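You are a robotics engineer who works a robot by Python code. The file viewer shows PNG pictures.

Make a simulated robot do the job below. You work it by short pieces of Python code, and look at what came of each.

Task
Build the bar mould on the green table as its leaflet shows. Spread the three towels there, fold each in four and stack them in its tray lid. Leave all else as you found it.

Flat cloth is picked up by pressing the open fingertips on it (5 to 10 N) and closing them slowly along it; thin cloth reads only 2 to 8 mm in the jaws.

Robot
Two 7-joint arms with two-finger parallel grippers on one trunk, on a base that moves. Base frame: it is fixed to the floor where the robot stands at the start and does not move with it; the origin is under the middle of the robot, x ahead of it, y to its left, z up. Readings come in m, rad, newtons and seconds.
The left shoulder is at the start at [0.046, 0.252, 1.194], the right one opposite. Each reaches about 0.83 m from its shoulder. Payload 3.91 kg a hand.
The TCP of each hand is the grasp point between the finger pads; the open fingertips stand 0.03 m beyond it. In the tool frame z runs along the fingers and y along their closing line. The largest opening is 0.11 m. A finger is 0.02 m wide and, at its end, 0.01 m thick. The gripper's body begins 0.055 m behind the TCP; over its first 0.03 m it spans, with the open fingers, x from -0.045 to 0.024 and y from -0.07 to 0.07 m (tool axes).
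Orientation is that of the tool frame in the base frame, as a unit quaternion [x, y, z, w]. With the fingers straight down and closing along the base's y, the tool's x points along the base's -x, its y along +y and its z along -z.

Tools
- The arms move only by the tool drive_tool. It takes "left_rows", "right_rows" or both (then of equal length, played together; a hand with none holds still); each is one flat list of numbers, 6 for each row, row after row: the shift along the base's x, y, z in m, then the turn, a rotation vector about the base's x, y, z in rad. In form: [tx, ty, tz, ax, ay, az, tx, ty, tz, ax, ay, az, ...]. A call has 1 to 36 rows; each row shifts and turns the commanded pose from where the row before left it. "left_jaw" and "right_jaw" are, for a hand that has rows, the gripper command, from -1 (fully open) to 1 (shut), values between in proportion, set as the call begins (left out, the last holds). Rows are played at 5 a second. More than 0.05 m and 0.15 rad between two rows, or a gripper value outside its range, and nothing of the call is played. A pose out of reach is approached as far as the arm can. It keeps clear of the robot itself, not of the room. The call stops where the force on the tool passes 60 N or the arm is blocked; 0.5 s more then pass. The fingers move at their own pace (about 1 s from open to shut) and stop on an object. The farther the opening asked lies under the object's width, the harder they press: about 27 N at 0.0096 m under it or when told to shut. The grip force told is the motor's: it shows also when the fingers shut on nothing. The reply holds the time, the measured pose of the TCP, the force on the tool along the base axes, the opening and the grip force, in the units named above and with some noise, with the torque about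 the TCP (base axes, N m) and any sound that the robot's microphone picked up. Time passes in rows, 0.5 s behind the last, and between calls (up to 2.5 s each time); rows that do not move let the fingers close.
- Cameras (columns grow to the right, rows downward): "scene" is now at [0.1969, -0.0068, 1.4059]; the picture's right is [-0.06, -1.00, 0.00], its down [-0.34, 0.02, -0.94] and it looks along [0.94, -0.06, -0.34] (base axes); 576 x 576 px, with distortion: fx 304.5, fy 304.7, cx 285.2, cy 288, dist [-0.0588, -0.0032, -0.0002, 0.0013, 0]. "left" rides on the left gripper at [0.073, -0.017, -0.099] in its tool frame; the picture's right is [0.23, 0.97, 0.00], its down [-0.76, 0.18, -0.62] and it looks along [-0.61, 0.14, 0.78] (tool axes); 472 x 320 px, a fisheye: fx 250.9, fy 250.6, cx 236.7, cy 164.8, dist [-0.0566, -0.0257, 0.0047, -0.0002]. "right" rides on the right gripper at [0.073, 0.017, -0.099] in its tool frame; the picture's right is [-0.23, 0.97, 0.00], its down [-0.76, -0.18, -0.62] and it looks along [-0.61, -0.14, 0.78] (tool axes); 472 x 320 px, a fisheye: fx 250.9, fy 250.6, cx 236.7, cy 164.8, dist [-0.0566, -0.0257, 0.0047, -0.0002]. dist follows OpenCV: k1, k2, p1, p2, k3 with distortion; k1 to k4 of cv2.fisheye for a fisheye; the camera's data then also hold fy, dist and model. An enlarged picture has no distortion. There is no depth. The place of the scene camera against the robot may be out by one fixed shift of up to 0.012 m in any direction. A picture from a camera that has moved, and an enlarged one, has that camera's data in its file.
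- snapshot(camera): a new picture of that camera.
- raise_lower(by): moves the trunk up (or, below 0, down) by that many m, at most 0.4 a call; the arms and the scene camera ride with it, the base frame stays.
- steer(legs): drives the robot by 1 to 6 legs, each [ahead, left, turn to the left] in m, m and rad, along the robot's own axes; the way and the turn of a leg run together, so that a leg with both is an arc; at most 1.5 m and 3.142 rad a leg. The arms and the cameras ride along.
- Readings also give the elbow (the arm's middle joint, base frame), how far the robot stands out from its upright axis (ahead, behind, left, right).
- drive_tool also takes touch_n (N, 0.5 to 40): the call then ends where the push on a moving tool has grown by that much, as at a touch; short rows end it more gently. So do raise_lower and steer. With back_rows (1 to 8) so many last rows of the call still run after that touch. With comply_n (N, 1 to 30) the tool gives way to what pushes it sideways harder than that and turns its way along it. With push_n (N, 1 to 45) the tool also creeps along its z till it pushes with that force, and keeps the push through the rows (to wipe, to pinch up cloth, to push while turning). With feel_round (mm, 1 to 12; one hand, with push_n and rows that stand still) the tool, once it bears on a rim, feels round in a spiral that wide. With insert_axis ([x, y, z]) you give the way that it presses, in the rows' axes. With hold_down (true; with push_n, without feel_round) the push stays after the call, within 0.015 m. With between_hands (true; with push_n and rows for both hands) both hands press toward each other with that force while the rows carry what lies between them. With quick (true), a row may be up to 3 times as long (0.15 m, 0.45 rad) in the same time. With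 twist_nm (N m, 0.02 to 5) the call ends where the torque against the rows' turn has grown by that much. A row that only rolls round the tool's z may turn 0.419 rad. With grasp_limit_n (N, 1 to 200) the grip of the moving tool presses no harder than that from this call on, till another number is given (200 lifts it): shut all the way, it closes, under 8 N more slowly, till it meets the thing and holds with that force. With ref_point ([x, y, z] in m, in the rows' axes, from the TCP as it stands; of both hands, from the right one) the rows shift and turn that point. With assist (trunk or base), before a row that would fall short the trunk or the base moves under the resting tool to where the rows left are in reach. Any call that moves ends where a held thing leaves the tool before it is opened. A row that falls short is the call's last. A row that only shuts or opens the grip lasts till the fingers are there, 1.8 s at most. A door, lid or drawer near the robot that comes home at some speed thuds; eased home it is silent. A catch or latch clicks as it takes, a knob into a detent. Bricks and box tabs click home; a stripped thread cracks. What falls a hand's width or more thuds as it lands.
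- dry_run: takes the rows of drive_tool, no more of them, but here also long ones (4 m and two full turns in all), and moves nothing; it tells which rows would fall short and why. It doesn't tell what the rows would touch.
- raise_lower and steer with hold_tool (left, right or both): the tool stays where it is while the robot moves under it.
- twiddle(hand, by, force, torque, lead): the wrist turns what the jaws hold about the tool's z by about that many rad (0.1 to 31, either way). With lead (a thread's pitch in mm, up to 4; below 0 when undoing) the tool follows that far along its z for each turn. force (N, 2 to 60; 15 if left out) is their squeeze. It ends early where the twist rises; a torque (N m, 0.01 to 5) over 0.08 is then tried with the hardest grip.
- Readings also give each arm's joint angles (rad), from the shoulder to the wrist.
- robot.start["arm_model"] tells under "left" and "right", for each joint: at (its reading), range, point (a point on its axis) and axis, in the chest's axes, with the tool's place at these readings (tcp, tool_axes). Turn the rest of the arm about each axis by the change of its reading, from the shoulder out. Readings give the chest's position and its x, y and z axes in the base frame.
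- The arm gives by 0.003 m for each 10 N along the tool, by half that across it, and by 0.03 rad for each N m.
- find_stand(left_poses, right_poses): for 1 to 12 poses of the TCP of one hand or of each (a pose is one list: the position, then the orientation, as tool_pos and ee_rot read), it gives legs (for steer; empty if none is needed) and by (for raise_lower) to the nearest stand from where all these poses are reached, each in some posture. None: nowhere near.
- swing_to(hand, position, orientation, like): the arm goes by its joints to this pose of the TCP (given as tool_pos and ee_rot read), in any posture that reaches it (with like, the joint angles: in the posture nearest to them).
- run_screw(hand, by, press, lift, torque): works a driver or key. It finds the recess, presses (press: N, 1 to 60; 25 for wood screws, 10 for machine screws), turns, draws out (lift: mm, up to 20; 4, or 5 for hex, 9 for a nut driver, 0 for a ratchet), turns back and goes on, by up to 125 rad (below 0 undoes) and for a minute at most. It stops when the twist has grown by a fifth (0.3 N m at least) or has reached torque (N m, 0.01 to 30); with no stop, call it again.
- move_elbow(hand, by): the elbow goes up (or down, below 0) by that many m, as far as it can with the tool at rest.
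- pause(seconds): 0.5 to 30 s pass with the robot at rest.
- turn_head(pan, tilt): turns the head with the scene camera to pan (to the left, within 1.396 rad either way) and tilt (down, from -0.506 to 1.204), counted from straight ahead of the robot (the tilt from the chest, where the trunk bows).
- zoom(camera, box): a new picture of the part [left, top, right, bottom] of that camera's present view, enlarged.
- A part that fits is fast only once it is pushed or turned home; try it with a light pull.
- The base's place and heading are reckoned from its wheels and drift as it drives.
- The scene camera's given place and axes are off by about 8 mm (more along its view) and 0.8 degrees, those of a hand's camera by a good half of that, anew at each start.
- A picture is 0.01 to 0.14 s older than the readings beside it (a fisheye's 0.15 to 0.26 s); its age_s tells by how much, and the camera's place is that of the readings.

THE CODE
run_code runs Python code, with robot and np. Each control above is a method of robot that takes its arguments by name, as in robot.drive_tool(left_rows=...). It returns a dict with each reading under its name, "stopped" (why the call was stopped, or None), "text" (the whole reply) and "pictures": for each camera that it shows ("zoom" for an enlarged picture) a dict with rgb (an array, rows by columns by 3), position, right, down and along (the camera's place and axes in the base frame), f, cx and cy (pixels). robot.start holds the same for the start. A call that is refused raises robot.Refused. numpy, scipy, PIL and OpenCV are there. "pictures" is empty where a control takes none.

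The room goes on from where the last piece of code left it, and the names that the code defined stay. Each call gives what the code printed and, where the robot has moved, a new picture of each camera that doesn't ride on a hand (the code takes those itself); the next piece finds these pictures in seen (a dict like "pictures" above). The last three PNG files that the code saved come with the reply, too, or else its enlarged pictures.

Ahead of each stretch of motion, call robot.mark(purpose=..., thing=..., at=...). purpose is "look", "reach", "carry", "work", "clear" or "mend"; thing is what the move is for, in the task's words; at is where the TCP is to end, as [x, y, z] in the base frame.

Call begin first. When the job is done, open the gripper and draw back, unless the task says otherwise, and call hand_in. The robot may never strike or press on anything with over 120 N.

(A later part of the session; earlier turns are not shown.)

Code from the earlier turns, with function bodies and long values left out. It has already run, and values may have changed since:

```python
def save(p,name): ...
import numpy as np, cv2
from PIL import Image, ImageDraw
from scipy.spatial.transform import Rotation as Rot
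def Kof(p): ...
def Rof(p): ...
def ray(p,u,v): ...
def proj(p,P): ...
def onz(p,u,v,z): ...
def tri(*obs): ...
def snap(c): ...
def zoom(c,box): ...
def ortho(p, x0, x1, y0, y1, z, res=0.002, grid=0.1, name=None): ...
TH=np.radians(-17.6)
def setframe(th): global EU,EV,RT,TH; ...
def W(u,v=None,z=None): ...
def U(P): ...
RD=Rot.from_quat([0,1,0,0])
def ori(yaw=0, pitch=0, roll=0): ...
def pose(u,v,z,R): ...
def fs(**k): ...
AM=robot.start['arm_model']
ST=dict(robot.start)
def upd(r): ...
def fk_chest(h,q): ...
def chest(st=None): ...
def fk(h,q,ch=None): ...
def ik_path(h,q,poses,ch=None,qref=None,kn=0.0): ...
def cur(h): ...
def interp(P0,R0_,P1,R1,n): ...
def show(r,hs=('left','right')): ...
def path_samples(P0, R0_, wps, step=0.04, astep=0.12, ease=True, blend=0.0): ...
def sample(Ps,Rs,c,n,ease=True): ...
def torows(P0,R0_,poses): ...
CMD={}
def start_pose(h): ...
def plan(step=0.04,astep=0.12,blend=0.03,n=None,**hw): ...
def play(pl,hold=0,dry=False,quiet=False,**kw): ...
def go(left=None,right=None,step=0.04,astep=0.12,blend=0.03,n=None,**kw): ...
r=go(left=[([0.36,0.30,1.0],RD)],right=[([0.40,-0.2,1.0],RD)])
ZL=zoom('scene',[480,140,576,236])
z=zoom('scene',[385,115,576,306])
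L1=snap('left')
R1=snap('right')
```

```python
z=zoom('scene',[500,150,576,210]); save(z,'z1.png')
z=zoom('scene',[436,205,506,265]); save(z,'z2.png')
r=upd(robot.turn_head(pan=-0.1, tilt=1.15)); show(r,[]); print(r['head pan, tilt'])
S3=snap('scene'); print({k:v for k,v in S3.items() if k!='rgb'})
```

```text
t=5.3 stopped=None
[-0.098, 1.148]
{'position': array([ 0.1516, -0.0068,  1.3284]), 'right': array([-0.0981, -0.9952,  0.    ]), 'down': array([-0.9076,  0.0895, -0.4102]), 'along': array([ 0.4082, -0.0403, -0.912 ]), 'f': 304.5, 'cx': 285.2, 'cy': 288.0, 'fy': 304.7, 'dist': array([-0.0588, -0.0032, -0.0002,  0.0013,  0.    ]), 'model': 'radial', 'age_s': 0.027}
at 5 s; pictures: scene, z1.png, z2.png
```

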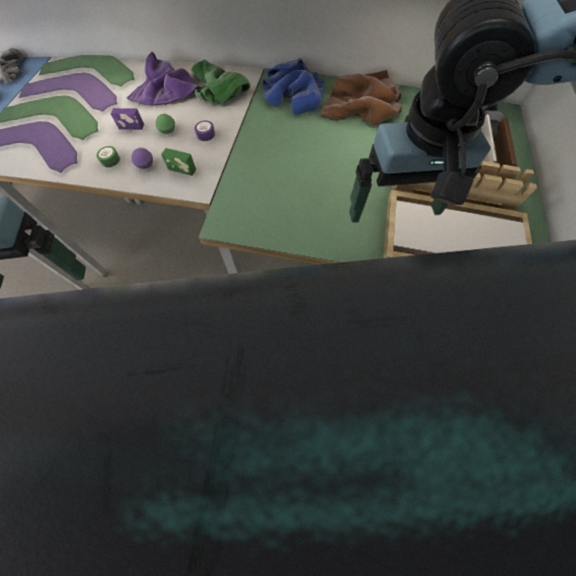

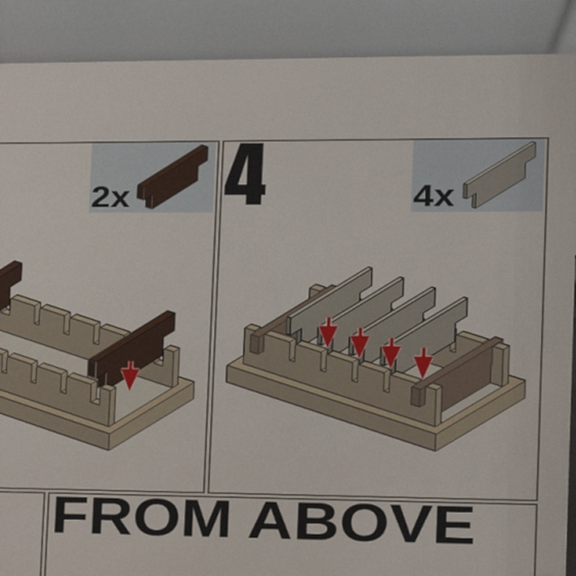

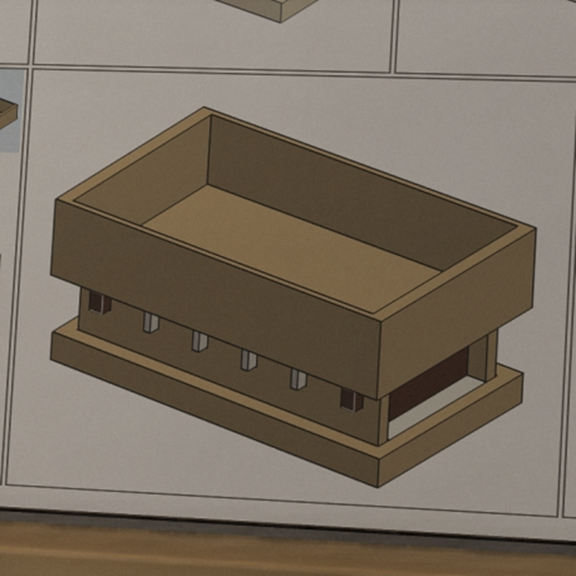

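```python
for x in (0.6,0.65,0.7,0.75,0.8,0.85,0.9):
    P,Rr=cur('right')
    r=robot.dry_run(right_rows=torows(P,Rr,[(np.array([x,-0.25,0.76]),RD)])); print(x,r['text'].replace('\n',' | '))
for x in (0.65,0.7,0.75,0.8,0.85,0.9):
    r=robot.find_stand(right_poses=[[x,-0.25,0.76,0,1,0,0]]); print(x,r['text'].replace('\n',' | '))
```

```text
0.6 right hand would fall short: row 1 (row 1: joint 1, 2 at its end (1 is at the shoulder); short by 0.109 m and 0.0 rad; another posture of the arm reaches the last pose; with assist the robot looks for a place from which the rows are in reach)
0.65 right hand would fall short: row 1 (row 1: joint 1, 2 at its end (1 is at the shoulder); short by 0.151 m and 0.0 rad; the last pose is in reach with the trunk moved by -0.1 m; with assist the robot looks for a place from which the rows are in reach)
0.7 right hand would fall short: row 1 (row 1: joint 1, 2 at its end (1 is at the shoulder); short by 0.193 m and 0.0 rad; the last pose is in reach with the trunk moved by -0.1 m; with assist the robot looks for a place from which the rows are in reach)
0.75 right hand would fall short: row 1 (row 1: joint 1, 2 at its end (1 is at the shoulder); short by 0.238 m and 0.0 rad; the last pose is in reach with the trunk moved by -0.3 m; with assist the robot looks for a place from which the rows are in reach)
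0.8 right hand would fall short: row 1 (row 1: joint 1, 2 at its end (1 is at the shoulder); short by 0.282 m and 0.0 rad; no clear posture reaches the last pose from here; it does with the base 0.1 m ahead and 0.0 to the left and the trunk moved by -0.3; with assist the robot looks for a place from which the rows are in reach)
0.85 right hand would fall short: row 1 (row 1: joint 1, 2 at its end (1 is at the shoulder); short by 0.327 m and 0.0 rad; no clear posture reaches the last pose from here; it does with the base 0.2 m ahead and 0.0 to the left and the trunk moved by -0.15; with assist the robot looks for a place from which the rows are in reach)
0.9 right hand would fall short: row 1 (row 1: joint 1, 2 at its end (1 is at the shoulder); short by 0.375 m and 0.0 rad; no clear posture reaches the last pose from here; it does with the base 0.2 m ahead and 0.0 to the left and the trunk moved by -0.3; with assist the robot looks for a place from which the rows are in reach)
0.65 legs: [[0.15, 0.0, 0.0]] | by: 0.0
0.7 legs: [[0.15, 0.0, 0.0]] | by: -0.1
0.75 legs: [[0.15, 0.0, 0.0]] | by: -0.2
0.8 legs: [[0.225, 0.0, 0.0]] | by: -0.2
0.85 legs: [[0.3, -0.075, 0.0]] | by: -0.1
0.9 legs: [[0.3, -0.075, 0.0]] | by: -0.2
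at 5 s; pictures: scene
```

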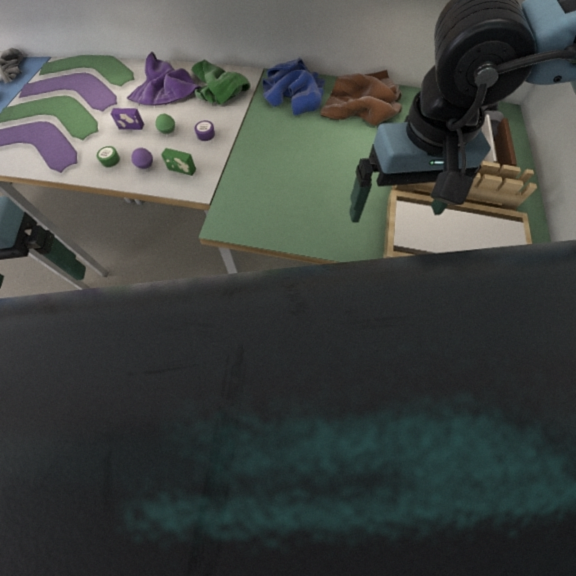

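```python
def chest_at(u,v,yaw=0,dz=0,dx=0,bow=0.355):
    Rz=Rot.from_euler('z',TH+np.radians(yaw)); C=(Rz*Rot.from_euler('y',bow)).as_matrix()
    return W(u,v,0)+Rz.apply([0.028+dx,0,1.201+dz]),C
def ik_all(h,P,Rg,ch,n=60,seed=0):
    rs=np.random.RandomState(seed); rng=np.array(AM[h]['range']); sols=[]
    for i in range(n):
        q0=rs.uniform(rng[:,0],rng[:,1]); q,p,e=ik_path(h,q0,[(P,Rg)],ch)[0]
        if e<1e-3: sols.append((q,p,np.min(np.minimum(q-rng[:,0],rng[:,1]-q))))
    return sols
ch=chest_at(0.25,0.04,0,-0.05,0.02)
for name,tp,Rg in (('near comb place',(0.52,-0.3,0.80),ori(90)),('near comb place -90',(0.52,-0.3,0.80),ori(-90)),('right end place',(0.58,-0.44,0.80),ori()),('right end pick',(0.84,-0.44,0.79),ori())):
    print(name)
    sols=ik_all('right',W(tp),Rg,ch,50)
    for q,p,m in sorted(sols,key=lambda s:s[1][3][2]):
        if m>0.1: print('  ',q.round(2),'elbow',U(p[3]).round(2),'margin %.2f'%m)
```

```text
near comb place
near comb place -90
right end place
   [ 0.03  0.87  0.32  2.06  0.94 -1.8   0.18] elbow [ 0.28 -0.47  0.94] margin 0.21
   [-0.05  1.02  0.28  2.06 -2.1   1.65 -2.86] elbow [ 0.28 -0.5   0.98] margin 0.14
   [-0.12  1.14  0.26  2.06  1.12 -1.54  0.34] elbow [ 0.28 -0.52  1.01] margin 0.45
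   [ 2.1   1.63 -2.25  2.06 -1.83  1.14 -2.65] elbow [ 0.32 -0.55  1.13] margin 0.32
   [ 1.75  1.62 -1.91  2.06 -1.83  1.12 -2.64] elbow [ 0.33 -0.55  1.13] margin 0.36
   [ 1.69  1.62 -1.85  2.06  1.32 -1.11  0.5 ] elbow [ 0.33 -0.55  1.13] margin 0.45
   [-0.03  1.77 -0.29  2.06  1.41 -0.89  0.56] elbow [ 0.36 -0.54  1.19] margin 0.45
   [ 2.14 -0.04  2.29  2.06 -1.42 -0.85 -2.  ] elbow [ 0.65 -0.22  1.2 ] margin 0.28
right end pick
   [ 1.16  0.24  0.4   0.97 -0.13 -1.79 -0.48] elbow [ 0.57 -0.3   0.94] margin 0.21
   [ 1.11  0.45 -0.01  0.97  0.34 -1.77 -0.24] elbow [ 0.54 -0.36  0.95] margin 0.24
   [ 1.12  0.49 -0.09  0.97  0.42 -1.75 -0.2 ] elbow [ 0.54 -0.37  0.95] margin 0.25
   [ 1.26  0.09  0.75  0.97 -0.53 -1.73 -0.67] elbow [ 0.59 -0.26  0.96] margin 0.28
   [ 1.13  0.56 -0.23  0.97  0.56 -1.72 -0.14] elbow [ 0.54 -0.38  0.96] margin 0.29
   [ 1.13  0.57 -0.27  0.97  0.6  -1.71 -0.12] elbow [ 0.54 -0.39  0.96] margin 0.30
   [ 1.14  0.58 -0.28  0.97  0.61 -1.71 -0.12] elbow [ 0.54 -0.39  0.96] margin 0.30
   [ 1.2   0.69 -0.57  0.97  0.86 -1.62 -0.02] elbow [ 0.53 -0.41  0.99] margin 0.39
   [ 1.22  0.71 -0.63  0.97  0.91 -1.59  0.  ] elbow [ 0.53 -0.42  0.99] margin 0.41
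   [ 1.24  0.74 -0.7   0.97  0.97 -1.57  0.02] elbow [ 0.53 -0.42  1.  ] margin 0.44
   [ 1.29  0.77 -0.84  0.97  1.07 -1.52  0.05] elbow [ 0.53 -0.43  1.01] margin 0.48
   [ 1.53 -0.06  1.39  0.97 -1.16 -1.48 -0.89] elbow [ 0.63 -0.22  1.02] margin 0.34
   [ 1.38  0.82 -1.06  0.97  1.22 -1.44  0.08] elbow [ 0.54 -0.44  1.03] margin 0.56
   [ 1.67 -0.07  1.67  0.97  1.72  1.33  2.21] elbow [ 0.64 -0.22  1.06] margin 0.33
   [ 1.57  0.86 -1.46  0.97  1.47 -1.31  0.12] elbow [ 0.54 -0.44  1.06] margin 0.70
   [ 1.7  -0.07  1.74  0.97  1.66  1.3   2.2 ] elbow [ 0.64 -0.22  1.07] margin 0.34
   [ 1.86 -0.01  2.09  0.97 -1.83 -1.11 -0.92] elbow [ 0.65 -0.24  1.11] margin 0.39
   [ 1.9   0.01  2.17  0.97 -1.91 -1.07 -0.91] elbow [ 0.65 -0.24  1.12] margin 0.40
   [1.99 0.09 2.41 0.97 0.95 0.95 2.31] elbow [ 0.65 -0.26  1.14] margin 0.16
at 5 s; pictures: none, as the robot has not moved
```

```python
def simseq(h,q,seq,ch,verbose=True):
    t,R,p,a=fk(h,q,ch); P=t; Rr=Rot.from_matrix(R); rng=np.array(AM[h]['range'])
    for name,tp,Rg in seq:
        Pg=W(tp); n=max(2,int(max(np.linalg.norm(Pg-P)/0.02,(Rg*Rr.inv()).magnitude()/0.1)))
        out=ik_path(h,q,interp(P,Rr,Pg,Rg,n),ch); q=out[-1][0]; P,Rr=Pg,Rg
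        if verbose: print('%-14s'%name,q.round(2),'elbow',U(out[-1][1][3]).round(2),'min v %.2f'%min(U(o[1][3])[1] for o in out),'err %.3f'%max(o[2] for o in out),'marg %.2f'%min(np.min(np.minimum(o[0]-rng[:,0],rng[:,1]-o[0])) for o in out))
    return q
for (su,sv,dz,dx) in ((0.25,0.06,0,0),(0.23,0.08,-0.08,0.03)):
  ch=chest_at(su,sv,0,dz,dx)
  for yaw,pc in ((-90,15),(90,-15)):
    print('stand',su,sv,dz,'yaw',yaw)
    q0=ik_path('right',[0.6,0.5,0,1.8,0.3,-1.7,0],[(W(0.70,-0.3,0.82),ori(0,10))],ch)[0][0]
    seq=[('comb pick',(0.70,-0.3,0.80),ori(yaw,pc)),('up',(0.70,-0.3,0.89),ori(yaw,pc)),('near',(0.52,-0.3,0.88),ori(yaw,pc)),('near place',(0.52,-0.3,0.80),ori(yaw,pc)),
         ('up',(0.62,-0.3,0.9),ori(0,20)),('end pick',(0.84,-0.44,0.79),ori(0,20)),('up',(0.84,-0.44,0.88),ori(0,20)),('over',(0.58,-0.44,0.88),ori(0,20)),('place',(0.58,-0.44,0.80),ori(0,20)),('Lpick',(0.84,-0.16,0.79),ori(0,20)),('Lover',(0.58,-0.16,0.88),ori(0,20))]
    simseq('right',q0,seq,ch)
```

```text
stand 0.25 0.06 0 yaw -90
comb pick      [ 0.62  0.    0.17  1.74 -0.32 -1.94  1.27] elbow [ 0.41 -0.2   0.88] min v -0.31 err 0.000 marg 0.06
up             [ 0.85 -0.31  0.46  1.89 -0.8  -1.99  0.82] elbow [ 0.47 -0.1   0.92] min v -0.19 err 0.003 marg 0.02
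near           [ 0.43 -0.38  0.49  2.48 -0.74 -1.99  0.59] elbow [ 0.35 -0.08  0.88] min v -0.09 err 0.112 marg 0.02
near place     [ 0.23 -0.38  0.46  2.32 -0.52 -1.84  0.84] elbow [ 0.28 -0.08  0.88] min v -0.08 err 0.022 marg 0.02
up             [ 0.32  0.37  0.23  2.35  0.47 -1.99  0.11] elbow [ 0.32 -0.32  0.89] min v -0.32 err 0.048 marg 0.02
end pick       [ 0.93  0.46  0.08  1.05  0.44 -1.35 -0.3 ] elbow [ 0.48 -0.34  0.96] min v -0.34 err 0.000 marg 0.06
up             [ 0.98  0.51  0.09  1.24  0.46 -1.59 -0.23] elbow [ 0.49 -0.36  0.98] min v -0.36 err 0.000 marg 0.41
over           [ 0.14  0.47  0.65  2.15  0.7  -1.83 -0.21] elbow [ 0.26 -0.36  0.91] min v -0.37 err 0.000 marg 0.18
place          [ 0.08  0.38  0.58  2.01  0.61 -1.6  -0.31] elbow [ 0.24 -0.33  0.9 ] min v -0.35 err 0.000 marg 0.26
Lpick          [ 0.82  0.02 -0.12  1.39  0.03 -1.51  0.12] elbow [ 0.47 -0.19  0.91] min v -0.33 err 0.000 marg 0.37
Lover          [ 0.22  0.05 -0.16  2.49 -0.03 -1.99  0.14] elbow [ 0.28 -0.2   0.86] min v -0.21 err 0.025 marg 0.02
stand 0.25 0.06 0 yaw 90
comb pick      [ 0.76  0.69 -0.56  1.74  0.56 -1.85 -1.08] elbow [ 0.43 -0.39  0.96] min v -0.39 err 0.000 marg 0.13
up             [ 0.96  0.83 -0.65  1.89  0.8  -1.99 -0.95] elbow [ 0.45 -0.42  1.01] min v -0.42 err 0.000 marg 0.02
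near           [ 0.44  1.2  -0.51  2.48  0.88 -1.84 -0.59] elbow [ 0.33 -0.5   1.06] min v -0.50 err 0.000 marg 0.02
near place     [ 0.36  1.11 -0.63  2.32  0.66 -1.69 -0.64] elbow [ 0.32 -0.48  1.03] min v -0.49 err 0.000 marg 0.08
up             [ 0.25  0.93 -0.02  2.35  0.79 -1.62  0.61] elbow [ 0.3  -0.46  0.99] min v -0.49 err 0.000 marg 0.16
end pick       [ 0.96  0.67 -0.33  1.05  0.77 -1.22 -0.1 ] elbow [ 0.47 -0.39  0.99] min v -0.46 err 0.000 marg 0.23
up             [ 1.01  0.75 -0.3   1.24  0.8  -1.43 -0.02] elbow [ 0.47 -0.41  1.01] min v -0.41 err 0.000 marg 0.57
over           [-0.25  0.92  0.56  2.15  0.99 -1.39  0.17] elbow [ 0.21 -0.47  1.02] min v -0.48 err 0.000 marg 0.36
place          [-0.21  0.85  0.36  2.01  0.86 -1.21  0.11] elbow [ 0.21 -0.45  1.  ] min v -0.46 err 0.000 marg 0.40
Lpick          [ 0.91  0.29 -0.5   1.39  0.35 -1.45  0.41] elbow [ 0.49 -0.27  0.93] min v -0.45 err 0.000 marg 0.50
Lover          [ 0.37  0.53 -0.42  2.49  0.33 -1.94  0.72] elbow [ 0.33 -0.35  0.9 ] min v -0.35 err 0.010 marg 0.02
stand 0.23 0.08 -0.08 yaw -90
comb pick      [ 0.85  0.82 -0.53  1.9   0.74 -1.99  2.12] elbow [ 0.44 -0.41  0.92] min v -0.41 err 0.000 marg 0.02
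up             [ 1.25  1.03 -0.85  1.97  1.11 -1.99  2.3 ] elbow [ 0.47 -0.44  1.01] min v -0.44 err 0.000 marg 0.02
near           [ 0.94  1.53 -0.81  2.49  1.23 -1.71  2.62] elbow [ 0.34 -0.5   1.1 ] min v -0.50 err 0.104 marg 0.02
near place     [ 0.79  1.44 -0.96  2.49  0.95 -1.6   2.64] elbow [ 0.35 -0.5   1.06] min v -0.50 err 0.078 marg 0.02
up             [ 1.    1.61 -0.8   2.42  1.2  -1.22  0.9 ] elbow [ 0.33 -0.51  1.12] min v -0.51 err 0.036 marg 0.02
end pick       [ 1.19  1.   -0.84  1.22  1.16 -1.17  0.1 ] elbow [ 0.47 -0.44  1.  ] min v -0.50 err 0.000 marg 0.16
up             [ 1.32  1.06 -0.8   1.32  1.19 -1.36  0.13] elbow [ 0.47 -0.45  1.03] min v -0.45 err 0.000 marg 0.65
over           [ 0.93  2.   -1.06  2.2   1.48 -0.68  0.39] elbow [ 0.26 -0.48  1.22] min v -0.51 err 0.000 marg 0.31
place          [ 0.87  1.85 -1.18  2.12  1.2  -0.58  0.56] elbow [ 0.29 -0.5   1.18] min v -0.50 err 0.000 marg 0.33
Lpick          [ 1.29  0.67 -1.07  1.59  0.84 -1.4   0.79] elbow [ 0.54 -0.36  0.96] min v -0.51 err 0.000 marg 0.38
Lover          [ 1.11  1.1  -0.98  2.49  0.92 -1.73  1.35] elbow [ 0.44 -0.46  1.  ] min v -0.46 err 0.171 marg 0.02
stand 0.23 0.08 -0.08 yaw 90
comb pick      [ 0.88  0.86 -0.58  1.9   0.78 -1.96 -0.99] elbow [ 0.44 -0.41  0.93] min v -0.41 err 0.000 marg 0.02
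up             [ 1.25  1.03 -0.85  1.98  1.11 -1.99 -0.84] elbow [ 0.47 -0.44  1.01] min v -0.44 err 0.000 marg 0.02
near           [ 0.94  1.53 -0.81  2.49  1.23 -1.71 -0.52] elbow [ 0.34 -0.5   1.1 ] min v -0.50 err 0.105 marg 0.02
near place     [ 0.79  1.43 -0.96  2.49  0.95 -1.6  -0.5 ] elbow [ 0.35 -0.5   1.06] min v -0.50 err 0.079 marg 0.02
up             [ 0.95  1.61 -0.75  2.42  1.2  -1.22  0.9 ] elbow [ 0.33 -0.51  1.12] min v -0.51 err 0.000 marg 0.03
end pick       [ 1.17  0.99 -0.79  1.22  1.14 -1.19  0.09] elbow [ 0.47 -0.44  0.99] min v -0.50 err 0.000 marg 0.16
up             [ 1.3   1.05 -0.76  1.32  1.17 -1.38  0.12] elbow [ 0.47 -0.45  1.02] min v -0.45 err 0.000 marg 0.63
over           [ 0.88  2.02 -1.03  2.2   1.48 -0.66  0.39] elbow [ 0.26 -0.48  1.23] min v -0.51 err 0.000 marg 0.31
place          [ 0.82  1.85 -1.15  2.12  1.2  -0.56  0.57] elbow [ 0.29 -0.5   1.18] min v -0.50 err 0.000 marg 0.33
Lpick          [ 1.26  0.66 -1.03  1.59  0.82 -1.41  0.78] elbow [ 0.54 -0.36  0.95] min v -0.51 err 0.000 marg 0.38
Lover          [ 1.07  1.08 -0.94  2.49  0.91 -1.75  1.34] elbow [ 0.44 -0.45  0.99] min v -0.45 err 0.171 marg 0.02
at 5 s; pictures: none, as the robot has not moved
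```

```python
def leg_to(u,v,yaw=0):
    x,y,hd=ST['robot x, y, heading']; T=W(u,v,0)[:2]-np.array([x,y]); th=TH+np.radians(yaw)-hd
    d=np.array([[np.cos(hd),np.sin(hd)],[-np.sin(hd),np.cos(hd)]])@T
    if abs(th)>1e-4:
        M=np.array([[np.sin(th)/th,-(1-np.cos(th))/th],[(1-np.cos(th))/th,np.sin(th)/th]]); d=np.linalg.solve(M,d)
    return [float(d[0]),float(d[1]),float(th)]
def base():
    x,y,hd=ST['robot x, y, heading']; print('base uv',U([x,y,0])[:2],'yaw',np.degrees(hd-TH).round(2),'out',ST['stands out'],'chest',U(ST['chest position']),'bow',np.degrees(np.arcsin(-ST['chest axes'][0][2])).round(1),'trunk',ST['trunk travel left (down, up)'])
lg=leg_to(0.15,0.16); print(lg)
robot.mark(purpose='reach', thing='long side (comb) of the bar mould', at=[float(x) for x in W(0.62,-0.25,0.97)])
r=upd(robot.steer(legs=[lg])); show(r); base()
r=upd(robot.turn_head(pan=-0.45, tilt=0.72)); show(r,[])
```

```text
[0.17502226291488113, 0.13617617112124708, -0.31017794835100204]
t=7.5 stopped=None
 left uvz=[0.5165 0.4598 0.999 ] zax=[-0.001  0.004 -1.   ] yax=[0.008 1.    0.004] F=[ 0.5  0.2 -0.3] Tq=[-0.02  0.07  0.  ] w=0.1101 g=0.1 elbow=[0.344 0.714 1.224] q=[ 2.2   1.21 -1.9   2.3   1.6  -1.46  1.07]
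 right uvz=[ 0.5548 -0.0407  0.9997] zax=[ 0.004  0.001 -1.   ] yax=[0.    1.    0.001] F=[-0.1 -0.1  0. ] Tq=[ 0.02 -0.    0.  ] w=0.1101 g=0.1 elbow=[ 0.435 -0.298  1.311] q=[-0.68  2.4   0.93  2.15 -1.38  1.15 -1.9 ]
base uv [0.1522 0.1589] yaw -0.05 out [0.45, 0.28, 0.62, 0.53] chest [0.1828 0.161  1.2006] bow 20.4 trunk [-0.451, 0.063]
t=8.8 stopped=None
at 9 s; pictures: scene
```

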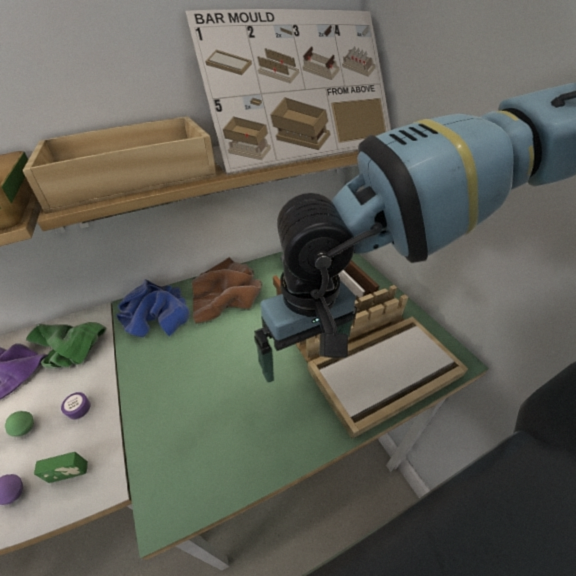

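```python
S4=snap('scene'); R2=snap('right'); L2=snap('left')
ZS4=zoom('scene',[295,270,485,460]); save(ZS4,'z1.png')
Image.fromarray(np.vstack([cv2.resize(L2['rgb'],None,fx=2,fy=2,interpolation=cv2.INTER_CUBIC),cv2.resize(R2['rgb'],None,fx=2,fy=2,interpolation=cv2.INTER_CUBIC)])).save('lr.png')
ch=chest()
sols=ik_all('right',W(0.64,-0.17,0.96),ori(-90,0),ch,80)
for q,p,m in sorted(sols,key=lambda s:s[1][3][2]):
    if m>0.1: print('  ',q.round(2),'elbow',U(p[3]).round(2),'margin %.2f'%m)
```

```text
[ 1.23  0.86 -0.74  1.78 -1.96  1.9  -0.9 ] elbow [ 0.39 -0.33  1.06] margin 0.11
   [ 1.6   1.   -1.26  1.78 -1.74  1.63 -0.82] elbow [ 0.39 -0.36  1.14] margin 0.37
   [ 1.72  1.02 -1.42  1.78 -1.69  1.56 -0.81] elbow [ 0.4  -0.36  1.16] margin 0.44
   [ 1.92  1.02 -1.69  1.78  1.54 -1.45  2.33] elbow [ 0.4  -0.36  1.19] margin 0.56
   [ 1.96  1.01 -1.74  1.78 -1.59  1.43 -0.81] elbow [ 0.4  -0.36  1.19] margin 0.58
   [ 2.06  1.   -1.88  1.78  1.6  -1.36  2.33] elbow [ 0.4  -0.36  1.21] margin 0.64
   [ 2.17  0.98 -2.03  1.78 -1.49  1.3  -0.81] elbow [ 0.4  -0.35  1.23] margin 0.54
   [ 2.19  0.97 -2.06  1.78 -1.48  1.28 -0.81] elbow [ 0.41 -0.35  1.24] margin 0.50
   [ 2.22  0.96 -2.1   1.78 -1.46  1.26 -0.81] elbow [ 0.41 -0.35  1.24] margin 0.47
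   [-0.9   2.19  1.02  1.78  1.69 -1.25  2.33] elbow [ 0.41 -0.35  1.24] margin 0.25
   [-0.68  2.31  0.68  1.78  1.85 -1.06  2.28] elbow [ 0.42 -0.33  1.29] margin 0.26
   [-0.68  2.31  0.68  1.78  1.86 -1.05  2.28] elbow [ 0.42 -0.32  1.3 ] margin 0.25
   [-0.68  2.32  0.67  1.78  1.86 -1.05  2.28] elbow [ 0.42 -0.32  1.3 ] margin 0.25
at 9 s; pictures: z1.png, lr.png
```

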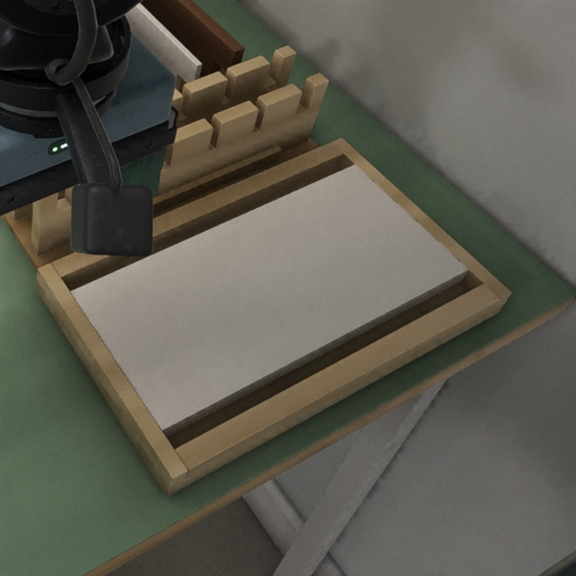

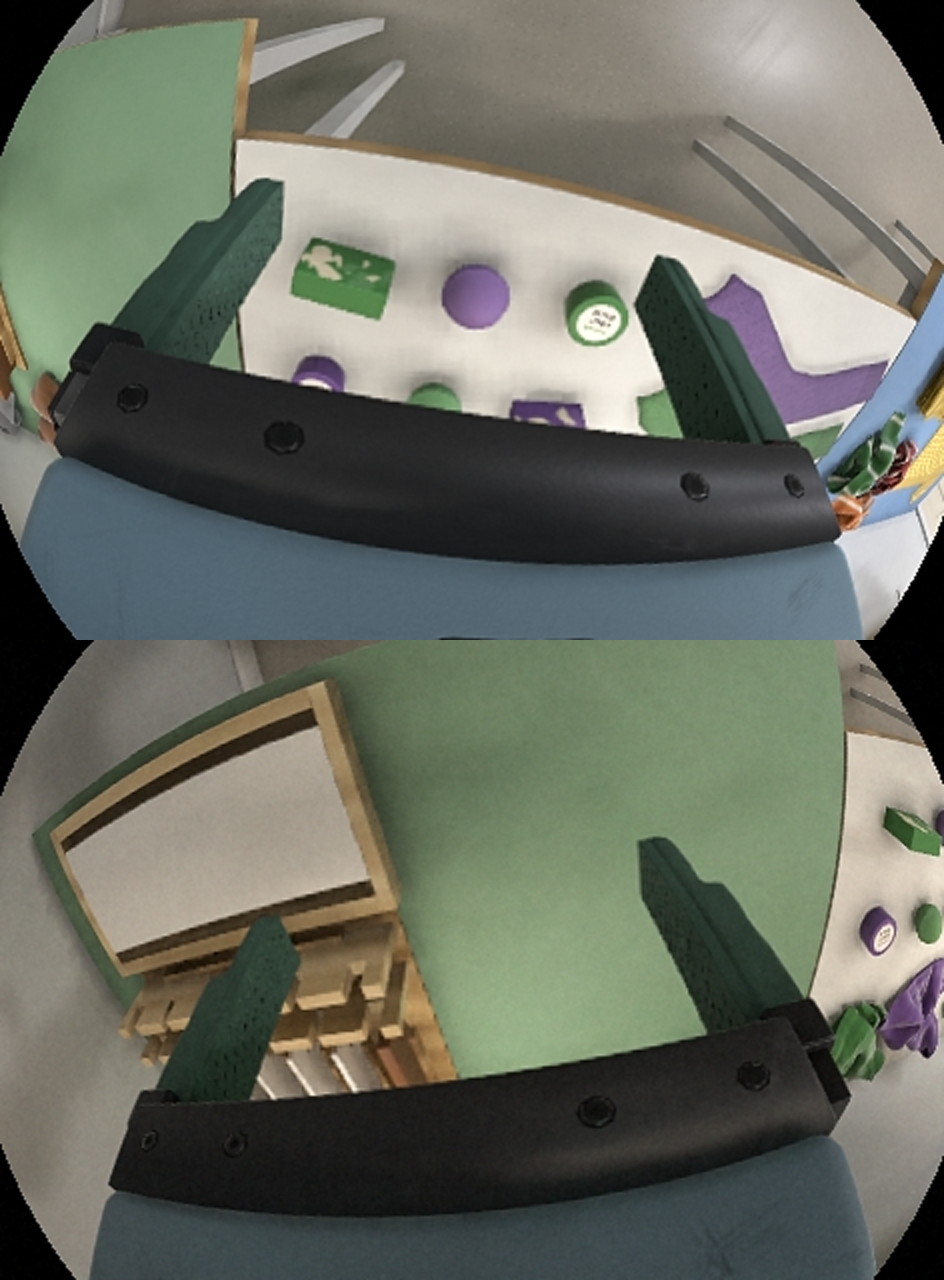

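```python
tgt=W(0.64,-0.17,0.96); Rg=ori(-90,0)
like=ik_path('right',[1.4,0.93,-1.0,1.78,1.3,-1.77,2.28],[(tgt,Rg)])[0][0]; print(like)
r=upd(robot.swing_to(hand='right',position=[float(x) for x in tgt],orientation=[float(x) for x in Rg.as_quat()],like=[float(x) for x in like])); show(r,['right']); base()
R3=snap('right'); S5=snap('scene')
def big(p,name,f=2): Image.fromarray(cv2.resize(p['rgb'],None,fx=f,fy=f,interpolation=cv2.INTER_CUBIC)).save(name)
big(R3,'r.png')
```

```text
[ 1.398   0.9476 -0.9904  1.783   1.3023 -1.762   2.2879]
t=15.9 stopped=None
 right uvz=[ 0.6403 -0.1705  0.9604] zax=[-0.004 -0.002 -1.   ] yax=[ 1.    -0.004 -0.004] F=[-0.1 -0.3  0. ] Tq=[ 0.05 -0.02 -0.01] w=0.1101 g=0.0 elbow=[ 0.393 -0.347  1.101] q=[ 1.41  0.95 -1.    1.78  1.31 -1.76  2.29]
base uv [0.1523 0.1592] yaw -0.05 out [0.56, 0.28, 0.62, 0.59] chest [0.1824 0.161  1.2006] bow 20.4 trunk [-0.451, 0.063]
at 16 s; pictures: scene, r.png
```

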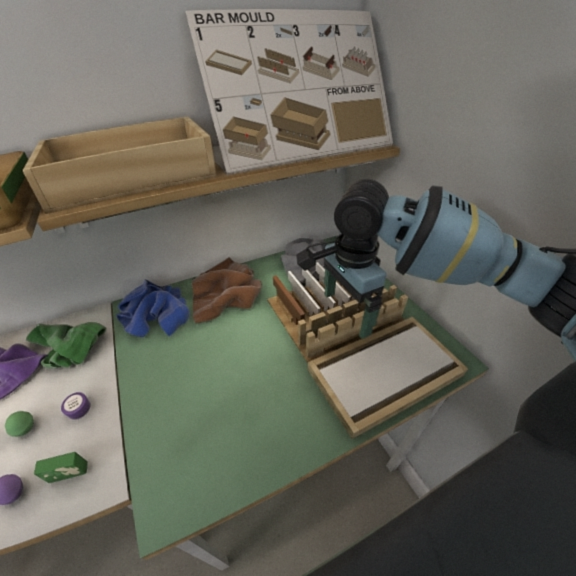

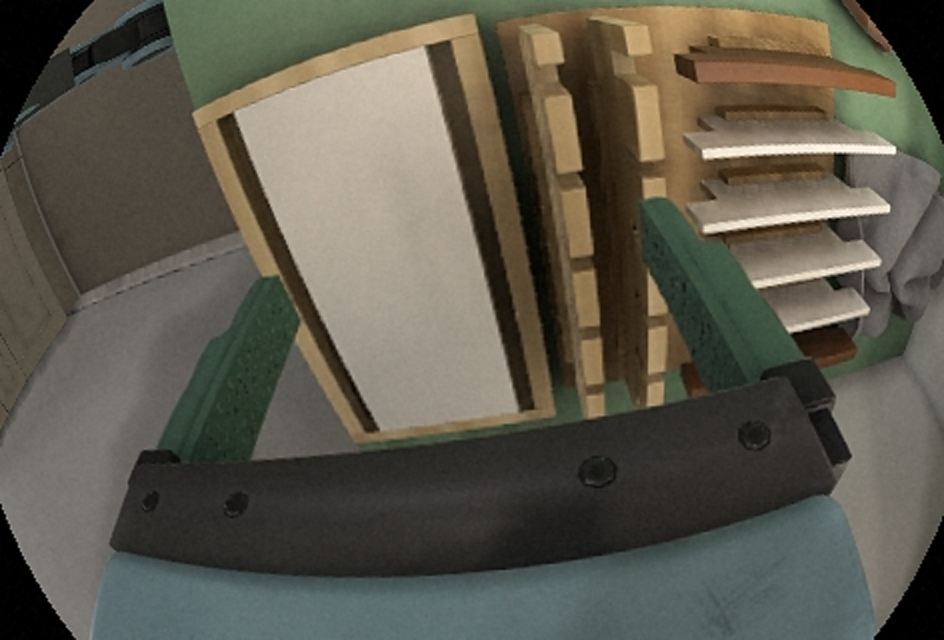

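```python
A1=zoom('right',[90,0,310,220]); save(A1,'z1.png')
A2=zoom('right',[230,0,460,230]); save(A2,'z2.png')
A3=zoom('scene',[265,235,425,395]); save(A3,'z3.png')
for a in (A1,A2,A3): print(a['rgb'].shape,a['f'],a['cx'],a['cy'],a['along'])
```

```text
(472, 472, 3) 364.4 334.1 375.8 [-0.323  -0.5341 -0.7813]
(472, 472, 3) 182.4 80.7 390.9 [-0.323  -0.5341 -0.7813]
(576, 576, 3) 1077.0 72.2 189.8 [ 0.5442 -0.5171 -0.6607]
at 16 s; pictures: z1.png, z2.png, z3.png
```

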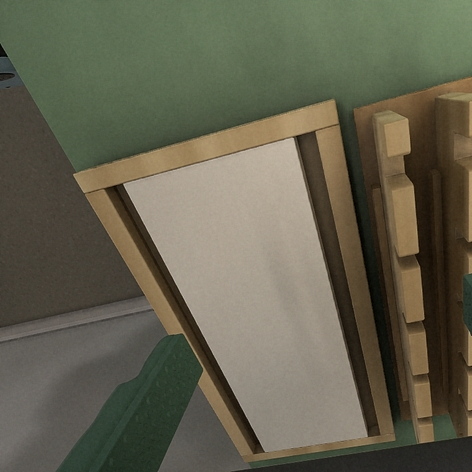

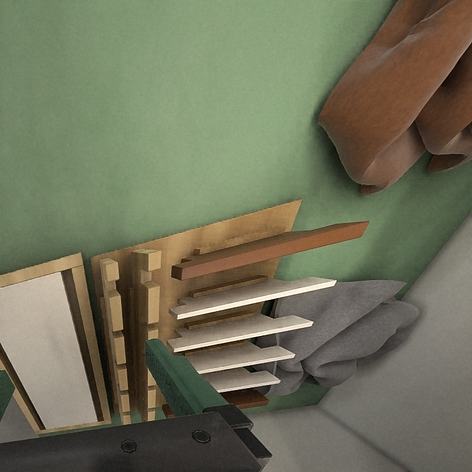

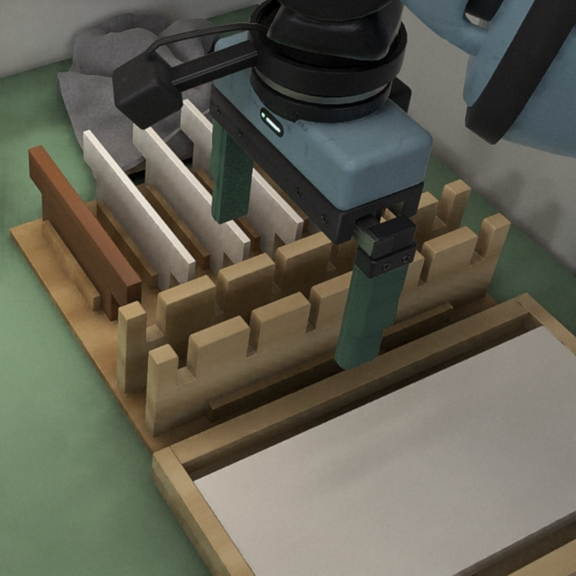

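```python
import time
def mosaic(c,box,tile=None):
    tile=tile or (96 if c=='scene' else 80)
    l,t,r_,b=box; nx=max(1,int(np.ceil((r_-l-8)/(tile-8)))); ny=max(1,int(np.ceil((b-t-8)/(tile-8)))); T=[]
    Wd,Hd=(576,576) if c=='scene' else (472,320)
    for x in (np.linspace(l,r_-tile,nx) if nx>1 else [(l+r_-tile)/2]):
        for y in (np.linspace(t,b-tile,ny) if ny>1 else [(t+b-tile)/2]):
            x_=min(max(x,0),Wd-tile); y_=min(max(y,0),Hd-tile)
            try: T.append(zoom(c,[x_,y_,x_+tile,y_+tile]))
            except robot.Refused as e: print('ref',e)
    p=snap(c); p['tiles']=T; p['tool']={h:cur(h) for h in ('left','right')}; p['cam']=c
    return p
def sample_dirs(p,D):
    # D: directions in camera frame (N,3) -> colours
    out=np.zeros((len(D),3),np.uint8); best=np.zeros(len(D))
    q=dict(p); q['position']=np.zeros(3); q['right'],q['down'],q['along']=np.eye(3)
    def rm(img,uv):
        n=len(uv); w=1000; m=np.zeros((int(np.ceil(n/w))*w,2),np.float32); m[:n]=uv; m=m.reshape(-1,w,2)
        return cv2.remap(img,m[...,0],m[...,1],cv2.INTER_CUBIC).reshape(-1,3)[:n]
    uv=proj(q,D); bad=D[:,2]<0.05
    if p.get('model')!='fisheye': bad|=np.hypot(D[:,0],D[:,1])>1.8*D[:,2]
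    uv[bad]=-10; out=rm(p['rgb'],uv)
    xy=D[:,:2]/np.maximum(D[:,2:],1e-6)
    for t in p.get('tiles',[]):
        uv=xy*t['f']+np.array([t['cx'],t['cy']]); H,Wd=t['rgb'].shape[:2]
        m=np.minimum(np.minimum(uv[:,0],Wd-1-uv[:,0]),np.minimum(uv[:,1],H-1-uv[:,1]))
        sc=np.where(m>1.5,t['f']*np.minimum(1,m/20),0); k=(sc>best)&~bad
        if k.any(): out[k]=rm(t['rgb'],uv[k]); best[k]=sc[k]
    return out
def plane(p,O,ex,ey,xr,yr,res=0.0004,grid=0.02,name=None,marks=None,gain=1.0):
    # table-frame plane: O + a*ex + b*ey ; picture right = a increasing from xr[0] to xr[1]; picture down = b from yr[0] to yr[1]
    a=np.arange(xr[0],xr[1],res*np.sign(xr[1]-xr[0])); b=np.arange(yr[0],yr[1],res*np.sign(yr[1]-yr[0]))
    A,B=np.meshgrid(a,b); P=W(np.array(O)+A.reshape(-1,1)*np.array(ex)+B.reshape(-1,1)*np.array(ey))
    im=sample_dirs(p,(P-p['position'])@Rof(p)).reshape(len(b),len(a),3)
    if gain!=1: im=np.clip(im*float(gain),0,255).astype(np.uint8)
    I=Image.fromarray(im); d=ImageDraw.Draw(I,'RGBA')
    fa=lambda x:(x-a[0])/(a[1]-a[0]); fb=lambda x:(x-b[0])/(b[1]-b[0])
    if grid:
        for x in np.arange(np.ceil(min(xr)/grid)*grid,max(xr),grid): d.line([(fa(x),0),(fa(x),len(b))],fill=(0,255,255,50)); d.text((fa(x)+2,2),'%.2f'%x if grid>=0.01 else '%.3f'%x,fill=(255,0,0,255))
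        for x in np.arange(np.ceil(min(yr)/grid)*grid,max(yr),grid): d.line([(0,fb(x)),(len(a),fb(x))],fill=(0,255,255,50)); d.text((2,fb(x)-10),'%.2f'%x if grid>=0.01 else '%.3f'%x,fill=(255,0,0,255))
    for m in (marks or []):
        m=np.atleast_2d(m)
        if len(m)==1: x,y=fa(m[0,0]),fb(m[0,1]); d.ellipse([x-3,y-3,x+3,y+3],outline=(255,0,255,255))
        else: d.line([(fa(x),fb(y)) for x,y in m[:,:2]],fill=(255,0,255,200))
    if name: I.save(name)
    return I
def top(p,z,ur,vr,**k):  # up = +u, left = +v
    if k.get('marks'): k['marks']=[np.atleast_2d(m)[:,[1,0]] for m in k['marks']]
    return plane(p,[0,0,z],[0,1,0],[1,0,0],(max(vr),min(vr)),(max(ur),min(ur)),**k)
t0=time.time()
MR3=mosaic('right',[90,0,460,230]); MS5=mosaic('scene',[265,235,490,445]); print(time.time()-t0,len(MR3['tiles']),len(MS5['tiles']))
top(MR3,0.755,(0.46,0.80),(-0.52,-0.10),name='o1.png'); top(MS5,0.755,(0.46,0.80),(-0.52,-0.10),name='o2.png')
```

```text
13.575893640518188 24 9
at 16 s; pictures: o1.png, o2.png
```

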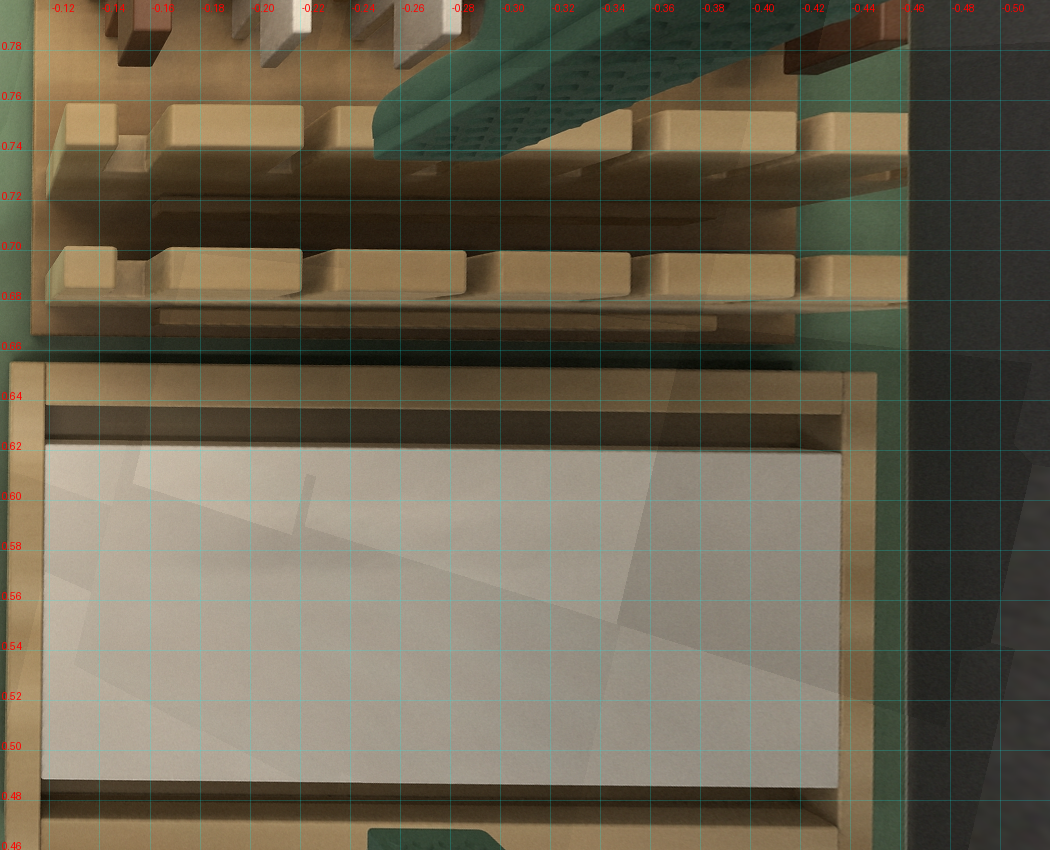

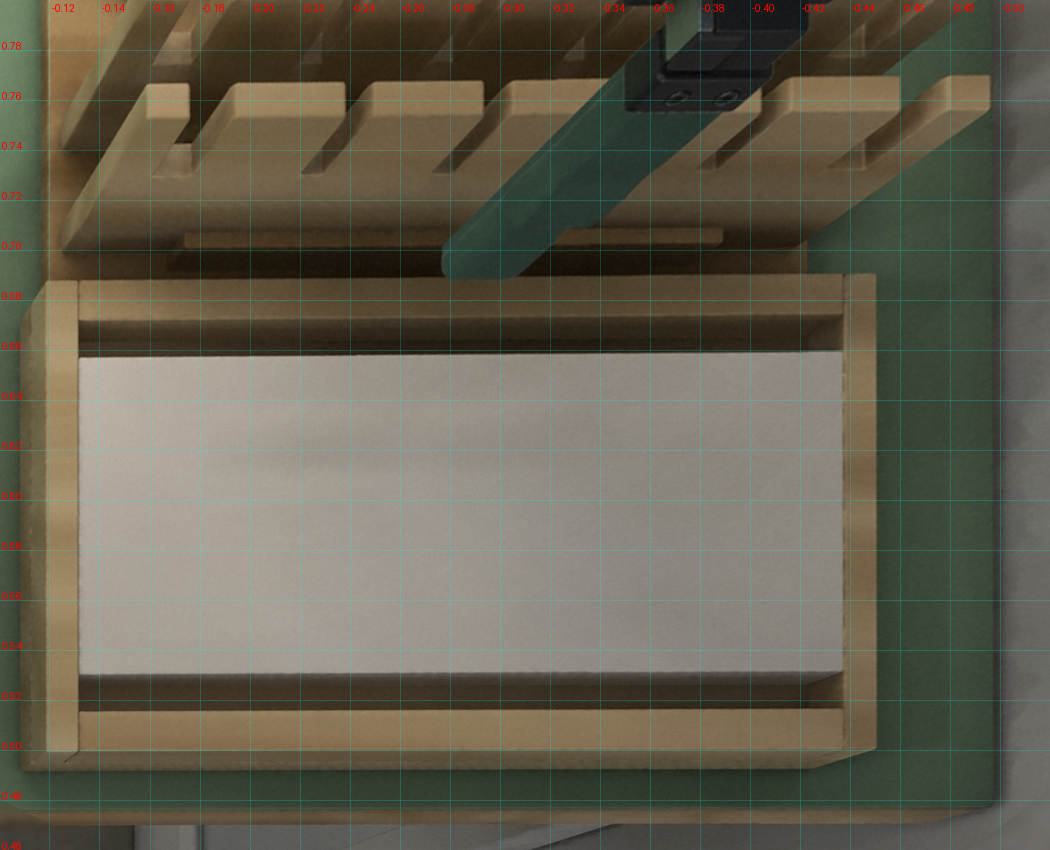

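```python
def toolcam(p,h):
    # camera dict expressed so that plane() works in tool coordinates
    P,Rr=p['tool'][h]; q=dict(p); M=RT@Rr.inv().as_matrix()
    q['position']=M@(np.array(p['position'])-P)
    for k in ('right','down','along'): q[k]=M@np.array(p[k])
    return q
MF=mosaic('right',[60,90,430,240]); MF['tiles']+=MR3['tiles']
TC=toolcam(MF,'right'); print(U(TC['position']),U(TC['right']),U(TC['down']),U(TC['along']))
a=plane(TC,[0,0.055,0],[1,0,0],[0,0,1],(-0.03,0.03),(-0.06,0.045),res=0.00015,grid=0.01,gain=1.8)
b=plane(TC,[0,-0.055,0],[1,0,0],[0,0,1],(-0.03,0.03),(-0.06,0.045),res=0.00015,grid=0.01,gain=1.8)
Image.fromarray(np.hstack([np.array(a),np.array(b)])).save('o1.png')
save(zoom('right',[305,85,385,165]),'z1.png'); save(zoom('right',[90,125,170,205]),'z2.png')
```

```text
[ 0.0735  0.0167 -0.0991] [-0.2279  0.9736 -0.001 ] [-0.7625 -0.1791 -0.6219] [-0.6057 -0.141   0.7831]
at 16 s; pictures: o1.png, z1.png, z2.png
```

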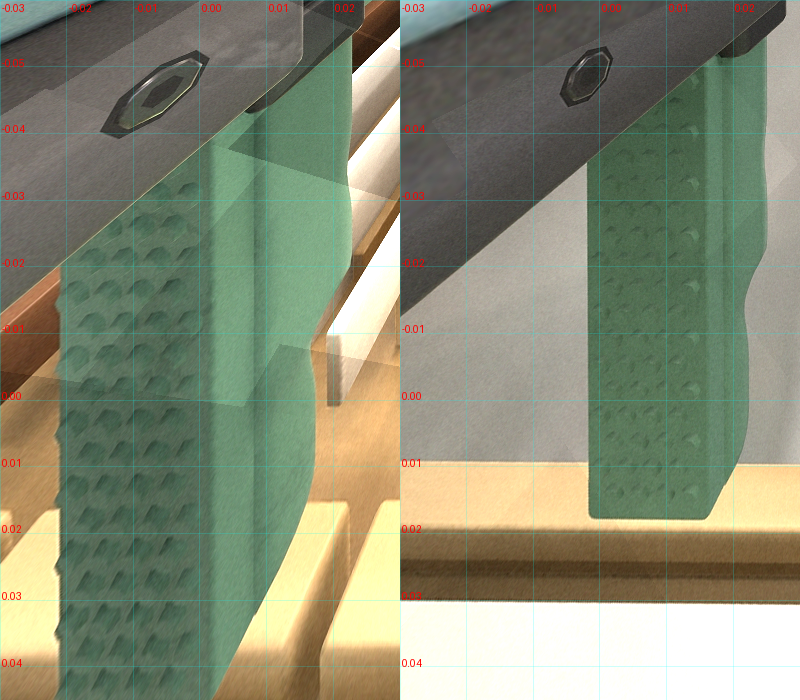

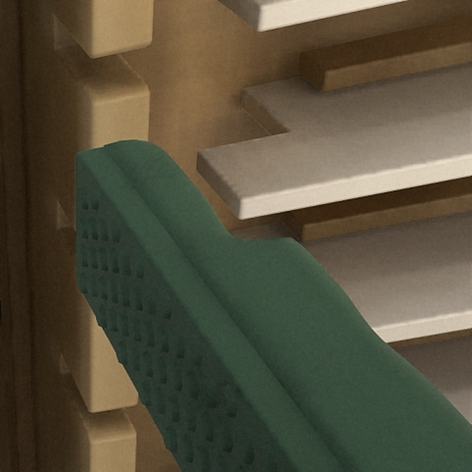

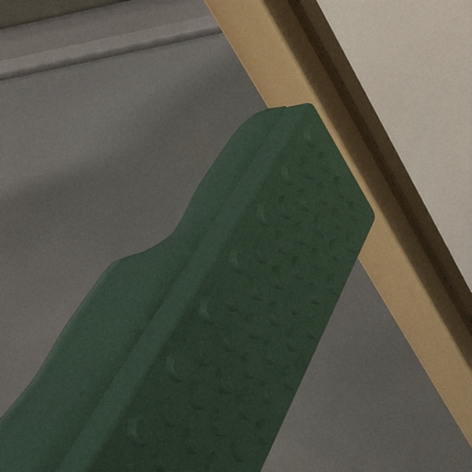

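```python
from scipy.optimize import least_squares
from scipy.ndimage import gaussian_filter1d
CAL={'right':np.array([0,0.006,0,0,0,0.]),'left':np.zeros(6),'scene':np.zeros(6)}
NOMC={'right':(np.array([0.073,0.017,-0.099]),np.array([[-0.2279,0.9736,-0.001],[-0.7625,-0.1791,-0.6219],[-0.6057,-0.141,0.7831]]).T)}
def fix(p,cal=None):
    c=p['cam']; x=CAL[c] if cal is None else cal; q=dict(p)
    if c=='scene': Rm=Rof(p)
    else: Rm=p['tool'][c][1].as_matrix()
    q['position']=np.array(p['position'])+Rm@x[:3]
    dR=Rot.from_rotvec(Rm@x[3:6]).as_matrix(); R=dR@Rof(p)
    q['right'],q['down'],q['along']=R.T
    return q
def find_edge(p,A,B,n=12,rng=0.004,pol=0,avg=0.001,ch=None):
    # A,B in table frame. returns list of camera-frame directions of edge points, offsets and strengths
    A,B=W(A),W(B); o=np.array(p['position']); R=Rof(p); out=[]; t=(B-A)/np.linalg.norm(B-A)
    s=np.linspace(-rng,rng,81)
    for f in np.linspace(0,1,n):
        P=A+(B-A)*f; nrm=np.cross(P-o,t); nrm/=np.linalg.norm(nrm)
        Q=P+s[:,None,None]*nrm+np.linspace(-avg,avg,9)[None,:,None]*t
        col=sample_dirs(p,(Q.reshape(-1,3)-o)@R).reshape(81,9,3).astype(float).mean(1)
        g=gaussian_filter1d(col,max(1.0,0.00015/(s[1]-s[0])),axis=0,order=1)
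        m=np.linalg.norm(g,axis=1) if pol==0 else pol*g.sum(1)
        i=int(np.argmax(m[2:-2]))+2; dn=m[i-1]-2*m[i]+m[i+1]; d=0.5*(m[i-1]-m[i+1])/dn if dn<0 else 0
        off=s[i]+np.clip(d,-1,1)*(s[1]-s[0]); D=(P+off*nrm-o)@R
        out.append((D/np.linalg.norm(D),off,m[i]))
    return out
TC=toolcam(fix(MF),'right')
a=plane(TC,[0,0.055,0],[1,0,0],[0,0,1],(-0.03,0.03),(-0.06,0.045),res=0.00015,grid=0.01,gain=1.8)
b=plane(TC,[0,-0.055,0],[1,0,0],[0,0,1],(-0.03,0.03),(-0.06,0.045),res=0.00015,grid=0.01,gain=1.8)
Image.fromarray(np.hstack([np.array(a),np.array(b)])).save('o1.png')
```

```text
at 16 s; pictures: o1.png
```

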